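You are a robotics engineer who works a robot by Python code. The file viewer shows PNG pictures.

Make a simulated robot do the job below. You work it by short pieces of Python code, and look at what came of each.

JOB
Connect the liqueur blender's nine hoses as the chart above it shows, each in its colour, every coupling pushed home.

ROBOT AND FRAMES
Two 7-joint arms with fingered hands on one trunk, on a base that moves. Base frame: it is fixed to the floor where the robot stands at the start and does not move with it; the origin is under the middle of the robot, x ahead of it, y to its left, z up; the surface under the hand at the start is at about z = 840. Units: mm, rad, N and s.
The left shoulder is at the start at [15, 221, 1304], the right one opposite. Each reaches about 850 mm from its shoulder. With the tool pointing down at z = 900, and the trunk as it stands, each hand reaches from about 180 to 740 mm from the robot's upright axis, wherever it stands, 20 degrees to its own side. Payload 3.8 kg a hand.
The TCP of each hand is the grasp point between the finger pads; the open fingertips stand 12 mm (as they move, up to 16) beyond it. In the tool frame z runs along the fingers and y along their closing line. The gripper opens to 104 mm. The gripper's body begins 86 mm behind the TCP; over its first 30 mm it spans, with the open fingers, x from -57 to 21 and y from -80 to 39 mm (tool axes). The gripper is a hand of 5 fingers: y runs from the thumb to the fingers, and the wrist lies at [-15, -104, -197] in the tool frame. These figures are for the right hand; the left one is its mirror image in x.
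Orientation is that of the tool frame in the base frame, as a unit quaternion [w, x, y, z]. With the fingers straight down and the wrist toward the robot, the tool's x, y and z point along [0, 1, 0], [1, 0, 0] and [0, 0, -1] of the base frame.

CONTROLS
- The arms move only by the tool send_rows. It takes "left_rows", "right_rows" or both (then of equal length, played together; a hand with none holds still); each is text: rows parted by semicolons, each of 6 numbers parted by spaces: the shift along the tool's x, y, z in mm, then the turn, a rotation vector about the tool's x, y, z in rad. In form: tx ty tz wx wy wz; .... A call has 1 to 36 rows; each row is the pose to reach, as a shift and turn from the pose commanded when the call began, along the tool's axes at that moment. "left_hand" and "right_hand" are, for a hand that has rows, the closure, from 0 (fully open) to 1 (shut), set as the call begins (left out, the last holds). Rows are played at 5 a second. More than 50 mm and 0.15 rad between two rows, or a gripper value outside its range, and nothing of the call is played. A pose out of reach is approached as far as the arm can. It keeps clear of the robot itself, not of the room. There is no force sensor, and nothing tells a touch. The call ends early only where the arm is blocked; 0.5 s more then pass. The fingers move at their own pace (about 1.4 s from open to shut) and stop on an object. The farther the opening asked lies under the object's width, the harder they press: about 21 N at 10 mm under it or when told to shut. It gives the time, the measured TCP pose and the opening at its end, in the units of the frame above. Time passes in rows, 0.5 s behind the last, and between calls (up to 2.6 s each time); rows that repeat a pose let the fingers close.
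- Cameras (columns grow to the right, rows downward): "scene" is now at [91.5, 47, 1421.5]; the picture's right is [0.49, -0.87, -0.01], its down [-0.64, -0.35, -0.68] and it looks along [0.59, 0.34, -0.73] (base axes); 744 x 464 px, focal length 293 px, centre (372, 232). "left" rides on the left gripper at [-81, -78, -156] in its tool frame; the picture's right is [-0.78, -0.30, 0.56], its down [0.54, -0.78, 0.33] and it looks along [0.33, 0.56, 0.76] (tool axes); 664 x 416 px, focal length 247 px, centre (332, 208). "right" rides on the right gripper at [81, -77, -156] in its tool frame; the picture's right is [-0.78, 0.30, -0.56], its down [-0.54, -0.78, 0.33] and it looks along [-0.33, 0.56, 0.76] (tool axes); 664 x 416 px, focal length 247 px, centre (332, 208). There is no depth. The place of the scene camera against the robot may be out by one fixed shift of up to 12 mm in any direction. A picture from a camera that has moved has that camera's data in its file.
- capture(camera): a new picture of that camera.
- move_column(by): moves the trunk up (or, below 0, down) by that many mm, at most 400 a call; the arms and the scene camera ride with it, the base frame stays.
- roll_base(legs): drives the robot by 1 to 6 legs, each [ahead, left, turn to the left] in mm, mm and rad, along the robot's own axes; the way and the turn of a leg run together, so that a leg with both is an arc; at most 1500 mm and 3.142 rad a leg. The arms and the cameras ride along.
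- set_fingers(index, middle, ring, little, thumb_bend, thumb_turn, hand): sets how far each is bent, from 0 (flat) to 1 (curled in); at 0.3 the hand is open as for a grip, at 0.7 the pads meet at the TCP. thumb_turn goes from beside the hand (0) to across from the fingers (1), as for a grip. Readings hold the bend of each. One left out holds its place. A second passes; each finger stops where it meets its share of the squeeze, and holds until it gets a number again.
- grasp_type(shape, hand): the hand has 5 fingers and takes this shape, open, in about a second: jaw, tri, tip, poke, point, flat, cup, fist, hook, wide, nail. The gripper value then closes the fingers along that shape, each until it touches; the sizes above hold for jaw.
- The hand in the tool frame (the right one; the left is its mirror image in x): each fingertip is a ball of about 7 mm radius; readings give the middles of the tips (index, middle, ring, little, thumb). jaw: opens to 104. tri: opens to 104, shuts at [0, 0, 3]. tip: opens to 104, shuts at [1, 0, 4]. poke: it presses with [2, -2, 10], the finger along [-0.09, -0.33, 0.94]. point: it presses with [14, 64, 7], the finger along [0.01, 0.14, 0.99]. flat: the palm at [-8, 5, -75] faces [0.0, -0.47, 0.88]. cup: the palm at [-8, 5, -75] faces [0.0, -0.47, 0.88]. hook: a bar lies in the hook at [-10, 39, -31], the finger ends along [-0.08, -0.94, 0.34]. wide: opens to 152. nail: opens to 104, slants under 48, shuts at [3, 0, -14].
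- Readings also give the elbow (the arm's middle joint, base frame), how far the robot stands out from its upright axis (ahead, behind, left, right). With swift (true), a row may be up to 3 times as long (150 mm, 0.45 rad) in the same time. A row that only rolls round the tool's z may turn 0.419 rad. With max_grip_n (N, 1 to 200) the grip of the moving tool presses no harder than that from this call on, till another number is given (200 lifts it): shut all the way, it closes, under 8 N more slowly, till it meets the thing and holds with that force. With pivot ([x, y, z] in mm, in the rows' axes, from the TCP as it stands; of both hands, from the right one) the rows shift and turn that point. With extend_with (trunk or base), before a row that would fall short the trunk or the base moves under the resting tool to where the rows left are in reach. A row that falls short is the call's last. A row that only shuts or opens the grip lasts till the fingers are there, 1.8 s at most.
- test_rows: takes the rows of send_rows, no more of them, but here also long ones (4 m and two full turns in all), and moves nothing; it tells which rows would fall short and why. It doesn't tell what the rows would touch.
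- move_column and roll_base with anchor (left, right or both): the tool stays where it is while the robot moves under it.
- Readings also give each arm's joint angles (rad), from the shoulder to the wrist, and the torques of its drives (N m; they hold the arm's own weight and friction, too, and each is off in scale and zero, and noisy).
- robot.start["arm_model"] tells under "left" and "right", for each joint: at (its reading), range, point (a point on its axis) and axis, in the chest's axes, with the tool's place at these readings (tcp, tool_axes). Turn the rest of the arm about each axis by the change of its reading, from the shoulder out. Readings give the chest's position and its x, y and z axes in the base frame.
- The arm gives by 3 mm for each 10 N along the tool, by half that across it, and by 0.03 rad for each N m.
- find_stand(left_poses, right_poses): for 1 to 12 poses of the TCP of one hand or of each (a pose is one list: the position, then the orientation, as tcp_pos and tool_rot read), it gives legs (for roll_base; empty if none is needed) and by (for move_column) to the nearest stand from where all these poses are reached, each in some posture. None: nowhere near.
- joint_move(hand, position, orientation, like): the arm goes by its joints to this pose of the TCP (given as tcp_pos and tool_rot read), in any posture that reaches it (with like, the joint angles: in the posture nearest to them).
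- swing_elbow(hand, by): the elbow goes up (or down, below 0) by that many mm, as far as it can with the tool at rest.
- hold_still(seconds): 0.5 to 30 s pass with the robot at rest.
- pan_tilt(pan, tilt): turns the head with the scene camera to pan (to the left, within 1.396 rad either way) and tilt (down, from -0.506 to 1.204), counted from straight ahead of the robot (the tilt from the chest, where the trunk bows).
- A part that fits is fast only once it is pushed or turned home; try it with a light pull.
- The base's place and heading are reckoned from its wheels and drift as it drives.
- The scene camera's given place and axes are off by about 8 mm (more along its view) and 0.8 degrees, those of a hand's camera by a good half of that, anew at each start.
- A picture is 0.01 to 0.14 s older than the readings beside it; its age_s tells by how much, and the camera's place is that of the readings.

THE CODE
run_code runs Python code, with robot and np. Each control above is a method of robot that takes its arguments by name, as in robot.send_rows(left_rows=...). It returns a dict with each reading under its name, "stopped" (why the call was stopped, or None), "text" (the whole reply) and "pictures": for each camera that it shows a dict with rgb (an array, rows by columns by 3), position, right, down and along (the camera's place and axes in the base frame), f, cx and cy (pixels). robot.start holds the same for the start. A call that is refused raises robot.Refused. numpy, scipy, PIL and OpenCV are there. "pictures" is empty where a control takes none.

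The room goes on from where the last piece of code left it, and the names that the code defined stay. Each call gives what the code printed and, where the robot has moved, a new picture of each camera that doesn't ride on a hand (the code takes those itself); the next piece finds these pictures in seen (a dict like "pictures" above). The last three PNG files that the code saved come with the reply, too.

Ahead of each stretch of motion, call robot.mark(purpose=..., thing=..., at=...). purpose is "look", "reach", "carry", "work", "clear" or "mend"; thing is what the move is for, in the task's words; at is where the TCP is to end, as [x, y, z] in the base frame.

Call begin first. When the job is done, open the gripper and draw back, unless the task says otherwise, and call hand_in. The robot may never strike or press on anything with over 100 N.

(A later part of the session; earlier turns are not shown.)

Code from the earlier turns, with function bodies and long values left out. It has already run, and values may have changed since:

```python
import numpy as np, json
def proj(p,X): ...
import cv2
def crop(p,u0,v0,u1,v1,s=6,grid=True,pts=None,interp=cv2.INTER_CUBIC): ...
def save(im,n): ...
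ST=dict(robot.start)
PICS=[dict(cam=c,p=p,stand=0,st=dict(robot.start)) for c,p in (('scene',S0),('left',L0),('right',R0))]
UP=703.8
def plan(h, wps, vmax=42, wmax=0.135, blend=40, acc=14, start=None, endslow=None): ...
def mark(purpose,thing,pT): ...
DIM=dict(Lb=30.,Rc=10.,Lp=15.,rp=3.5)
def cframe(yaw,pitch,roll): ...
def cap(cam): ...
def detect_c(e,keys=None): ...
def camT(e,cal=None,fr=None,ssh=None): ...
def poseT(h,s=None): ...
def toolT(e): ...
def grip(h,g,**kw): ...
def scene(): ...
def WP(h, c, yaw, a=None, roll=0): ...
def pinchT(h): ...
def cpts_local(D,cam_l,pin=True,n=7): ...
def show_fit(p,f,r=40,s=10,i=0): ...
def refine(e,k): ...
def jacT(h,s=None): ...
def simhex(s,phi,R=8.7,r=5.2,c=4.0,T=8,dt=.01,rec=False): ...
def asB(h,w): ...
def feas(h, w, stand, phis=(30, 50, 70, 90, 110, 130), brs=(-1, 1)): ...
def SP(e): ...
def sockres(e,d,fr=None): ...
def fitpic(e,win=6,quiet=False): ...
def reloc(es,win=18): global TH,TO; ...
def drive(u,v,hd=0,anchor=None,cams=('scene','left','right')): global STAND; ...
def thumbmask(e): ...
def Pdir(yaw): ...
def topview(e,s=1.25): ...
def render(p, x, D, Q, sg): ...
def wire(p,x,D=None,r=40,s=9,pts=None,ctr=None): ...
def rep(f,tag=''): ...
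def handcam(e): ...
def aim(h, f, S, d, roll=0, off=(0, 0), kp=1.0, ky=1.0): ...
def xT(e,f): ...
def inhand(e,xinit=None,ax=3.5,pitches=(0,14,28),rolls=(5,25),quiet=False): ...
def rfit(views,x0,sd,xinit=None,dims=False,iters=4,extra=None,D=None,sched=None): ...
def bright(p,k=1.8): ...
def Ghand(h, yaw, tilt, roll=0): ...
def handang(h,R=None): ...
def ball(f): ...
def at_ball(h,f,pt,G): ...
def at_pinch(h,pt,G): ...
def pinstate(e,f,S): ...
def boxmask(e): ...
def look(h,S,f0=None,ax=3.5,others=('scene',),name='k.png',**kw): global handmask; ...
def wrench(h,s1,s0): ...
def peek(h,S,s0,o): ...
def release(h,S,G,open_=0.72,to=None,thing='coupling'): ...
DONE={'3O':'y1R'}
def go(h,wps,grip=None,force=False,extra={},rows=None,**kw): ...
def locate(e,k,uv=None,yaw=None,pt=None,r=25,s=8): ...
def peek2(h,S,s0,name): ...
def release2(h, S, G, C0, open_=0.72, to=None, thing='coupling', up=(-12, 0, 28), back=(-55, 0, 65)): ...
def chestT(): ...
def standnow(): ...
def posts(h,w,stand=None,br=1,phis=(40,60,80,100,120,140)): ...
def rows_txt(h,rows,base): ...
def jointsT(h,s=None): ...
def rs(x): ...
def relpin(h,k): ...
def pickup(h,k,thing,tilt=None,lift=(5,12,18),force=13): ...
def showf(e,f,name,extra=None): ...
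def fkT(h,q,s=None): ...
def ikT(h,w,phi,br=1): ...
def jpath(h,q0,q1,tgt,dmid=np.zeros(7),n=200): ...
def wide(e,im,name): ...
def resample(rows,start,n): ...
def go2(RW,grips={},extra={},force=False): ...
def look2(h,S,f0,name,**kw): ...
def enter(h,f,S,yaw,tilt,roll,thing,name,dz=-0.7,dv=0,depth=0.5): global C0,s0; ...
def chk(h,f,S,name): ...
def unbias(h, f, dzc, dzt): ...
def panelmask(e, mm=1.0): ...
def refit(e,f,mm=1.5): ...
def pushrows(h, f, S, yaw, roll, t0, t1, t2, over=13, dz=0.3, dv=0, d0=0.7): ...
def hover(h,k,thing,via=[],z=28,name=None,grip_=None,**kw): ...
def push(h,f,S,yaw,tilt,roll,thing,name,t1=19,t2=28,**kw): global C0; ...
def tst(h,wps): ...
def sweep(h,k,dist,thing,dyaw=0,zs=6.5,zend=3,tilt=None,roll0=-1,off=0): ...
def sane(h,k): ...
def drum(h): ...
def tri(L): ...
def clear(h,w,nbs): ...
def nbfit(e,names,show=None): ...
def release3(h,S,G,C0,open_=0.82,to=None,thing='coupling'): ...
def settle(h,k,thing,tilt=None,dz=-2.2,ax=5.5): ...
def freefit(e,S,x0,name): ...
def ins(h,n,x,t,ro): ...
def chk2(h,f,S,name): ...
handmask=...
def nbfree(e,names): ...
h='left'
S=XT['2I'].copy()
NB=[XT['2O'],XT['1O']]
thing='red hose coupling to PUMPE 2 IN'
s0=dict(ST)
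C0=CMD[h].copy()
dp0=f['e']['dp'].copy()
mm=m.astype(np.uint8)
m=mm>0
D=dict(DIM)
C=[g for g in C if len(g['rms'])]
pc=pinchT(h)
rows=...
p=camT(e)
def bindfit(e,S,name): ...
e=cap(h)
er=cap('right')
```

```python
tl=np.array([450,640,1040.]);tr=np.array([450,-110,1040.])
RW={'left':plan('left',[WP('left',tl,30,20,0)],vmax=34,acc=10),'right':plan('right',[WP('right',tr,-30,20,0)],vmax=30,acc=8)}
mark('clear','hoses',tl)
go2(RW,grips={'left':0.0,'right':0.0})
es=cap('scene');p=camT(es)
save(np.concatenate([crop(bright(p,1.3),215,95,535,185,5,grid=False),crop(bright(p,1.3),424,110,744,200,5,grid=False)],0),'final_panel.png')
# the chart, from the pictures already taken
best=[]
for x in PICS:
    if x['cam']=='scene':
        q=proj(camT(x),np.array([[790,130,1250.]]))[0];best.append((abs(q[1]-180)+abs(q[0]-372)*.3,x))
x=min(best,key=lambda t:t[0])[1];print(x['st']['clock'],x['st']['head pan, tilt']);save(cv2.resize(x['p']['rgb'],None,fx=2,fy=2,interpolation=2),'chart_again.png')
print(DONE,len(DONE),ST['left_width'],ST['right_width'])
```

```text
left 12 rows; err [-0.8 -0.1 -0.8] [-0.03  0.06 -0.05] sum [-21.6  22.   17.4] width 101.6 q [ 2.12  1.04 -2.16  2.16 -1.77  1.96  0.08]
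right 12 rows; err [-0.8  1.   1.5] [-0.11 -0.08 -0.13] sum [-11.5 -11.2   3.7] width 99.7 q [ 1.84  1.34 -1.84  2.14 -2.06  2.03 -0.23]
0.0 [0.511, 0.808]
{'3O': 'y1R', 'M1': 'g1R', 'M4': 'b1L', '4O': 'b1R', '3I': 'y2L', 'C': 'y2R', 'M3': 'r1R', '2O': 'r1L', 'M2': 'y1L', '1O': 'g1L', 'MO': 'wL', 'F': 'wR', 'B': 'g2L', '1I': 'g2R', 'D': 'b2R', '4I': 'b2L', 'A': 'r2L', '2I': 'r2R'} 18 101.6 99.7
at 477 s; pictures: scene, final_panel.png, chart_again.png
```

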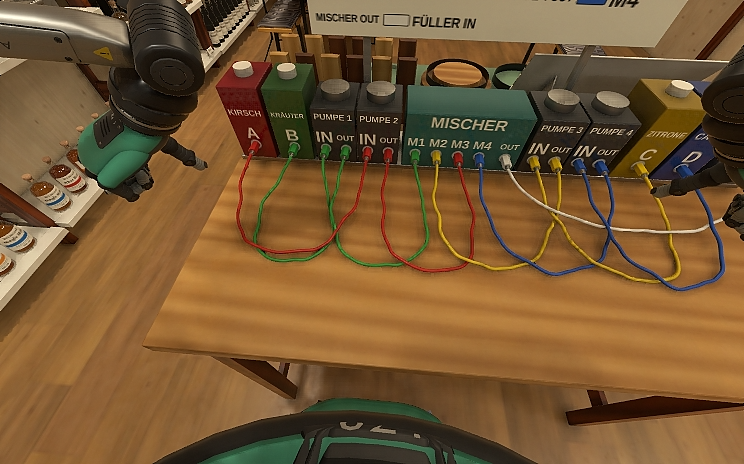

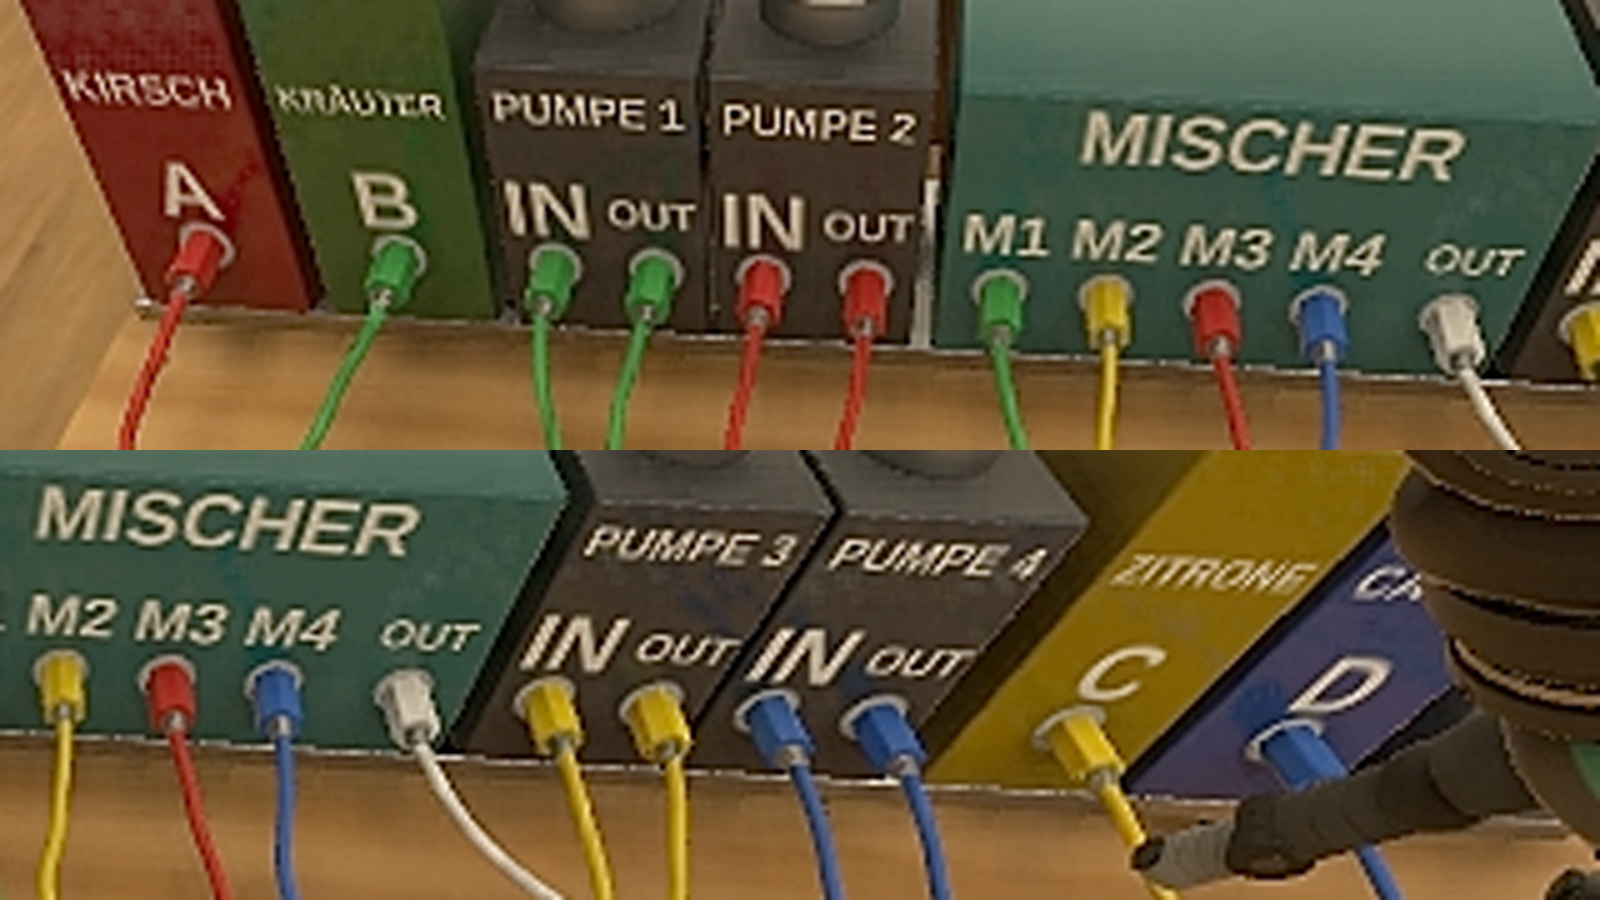

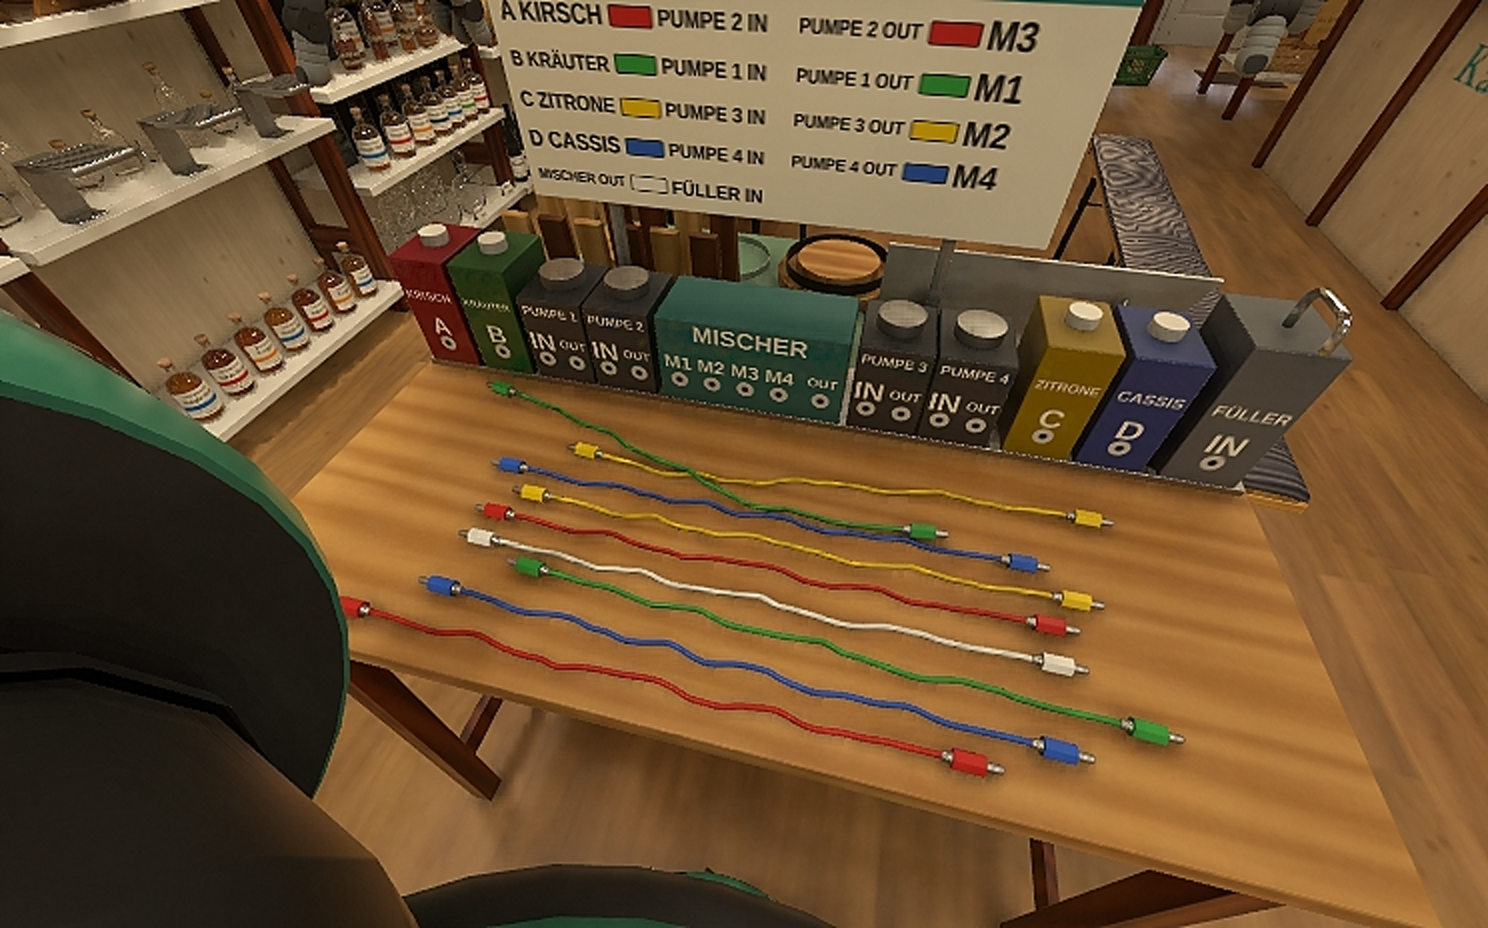

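Request:
hand_in()

```text
Handed in.
```

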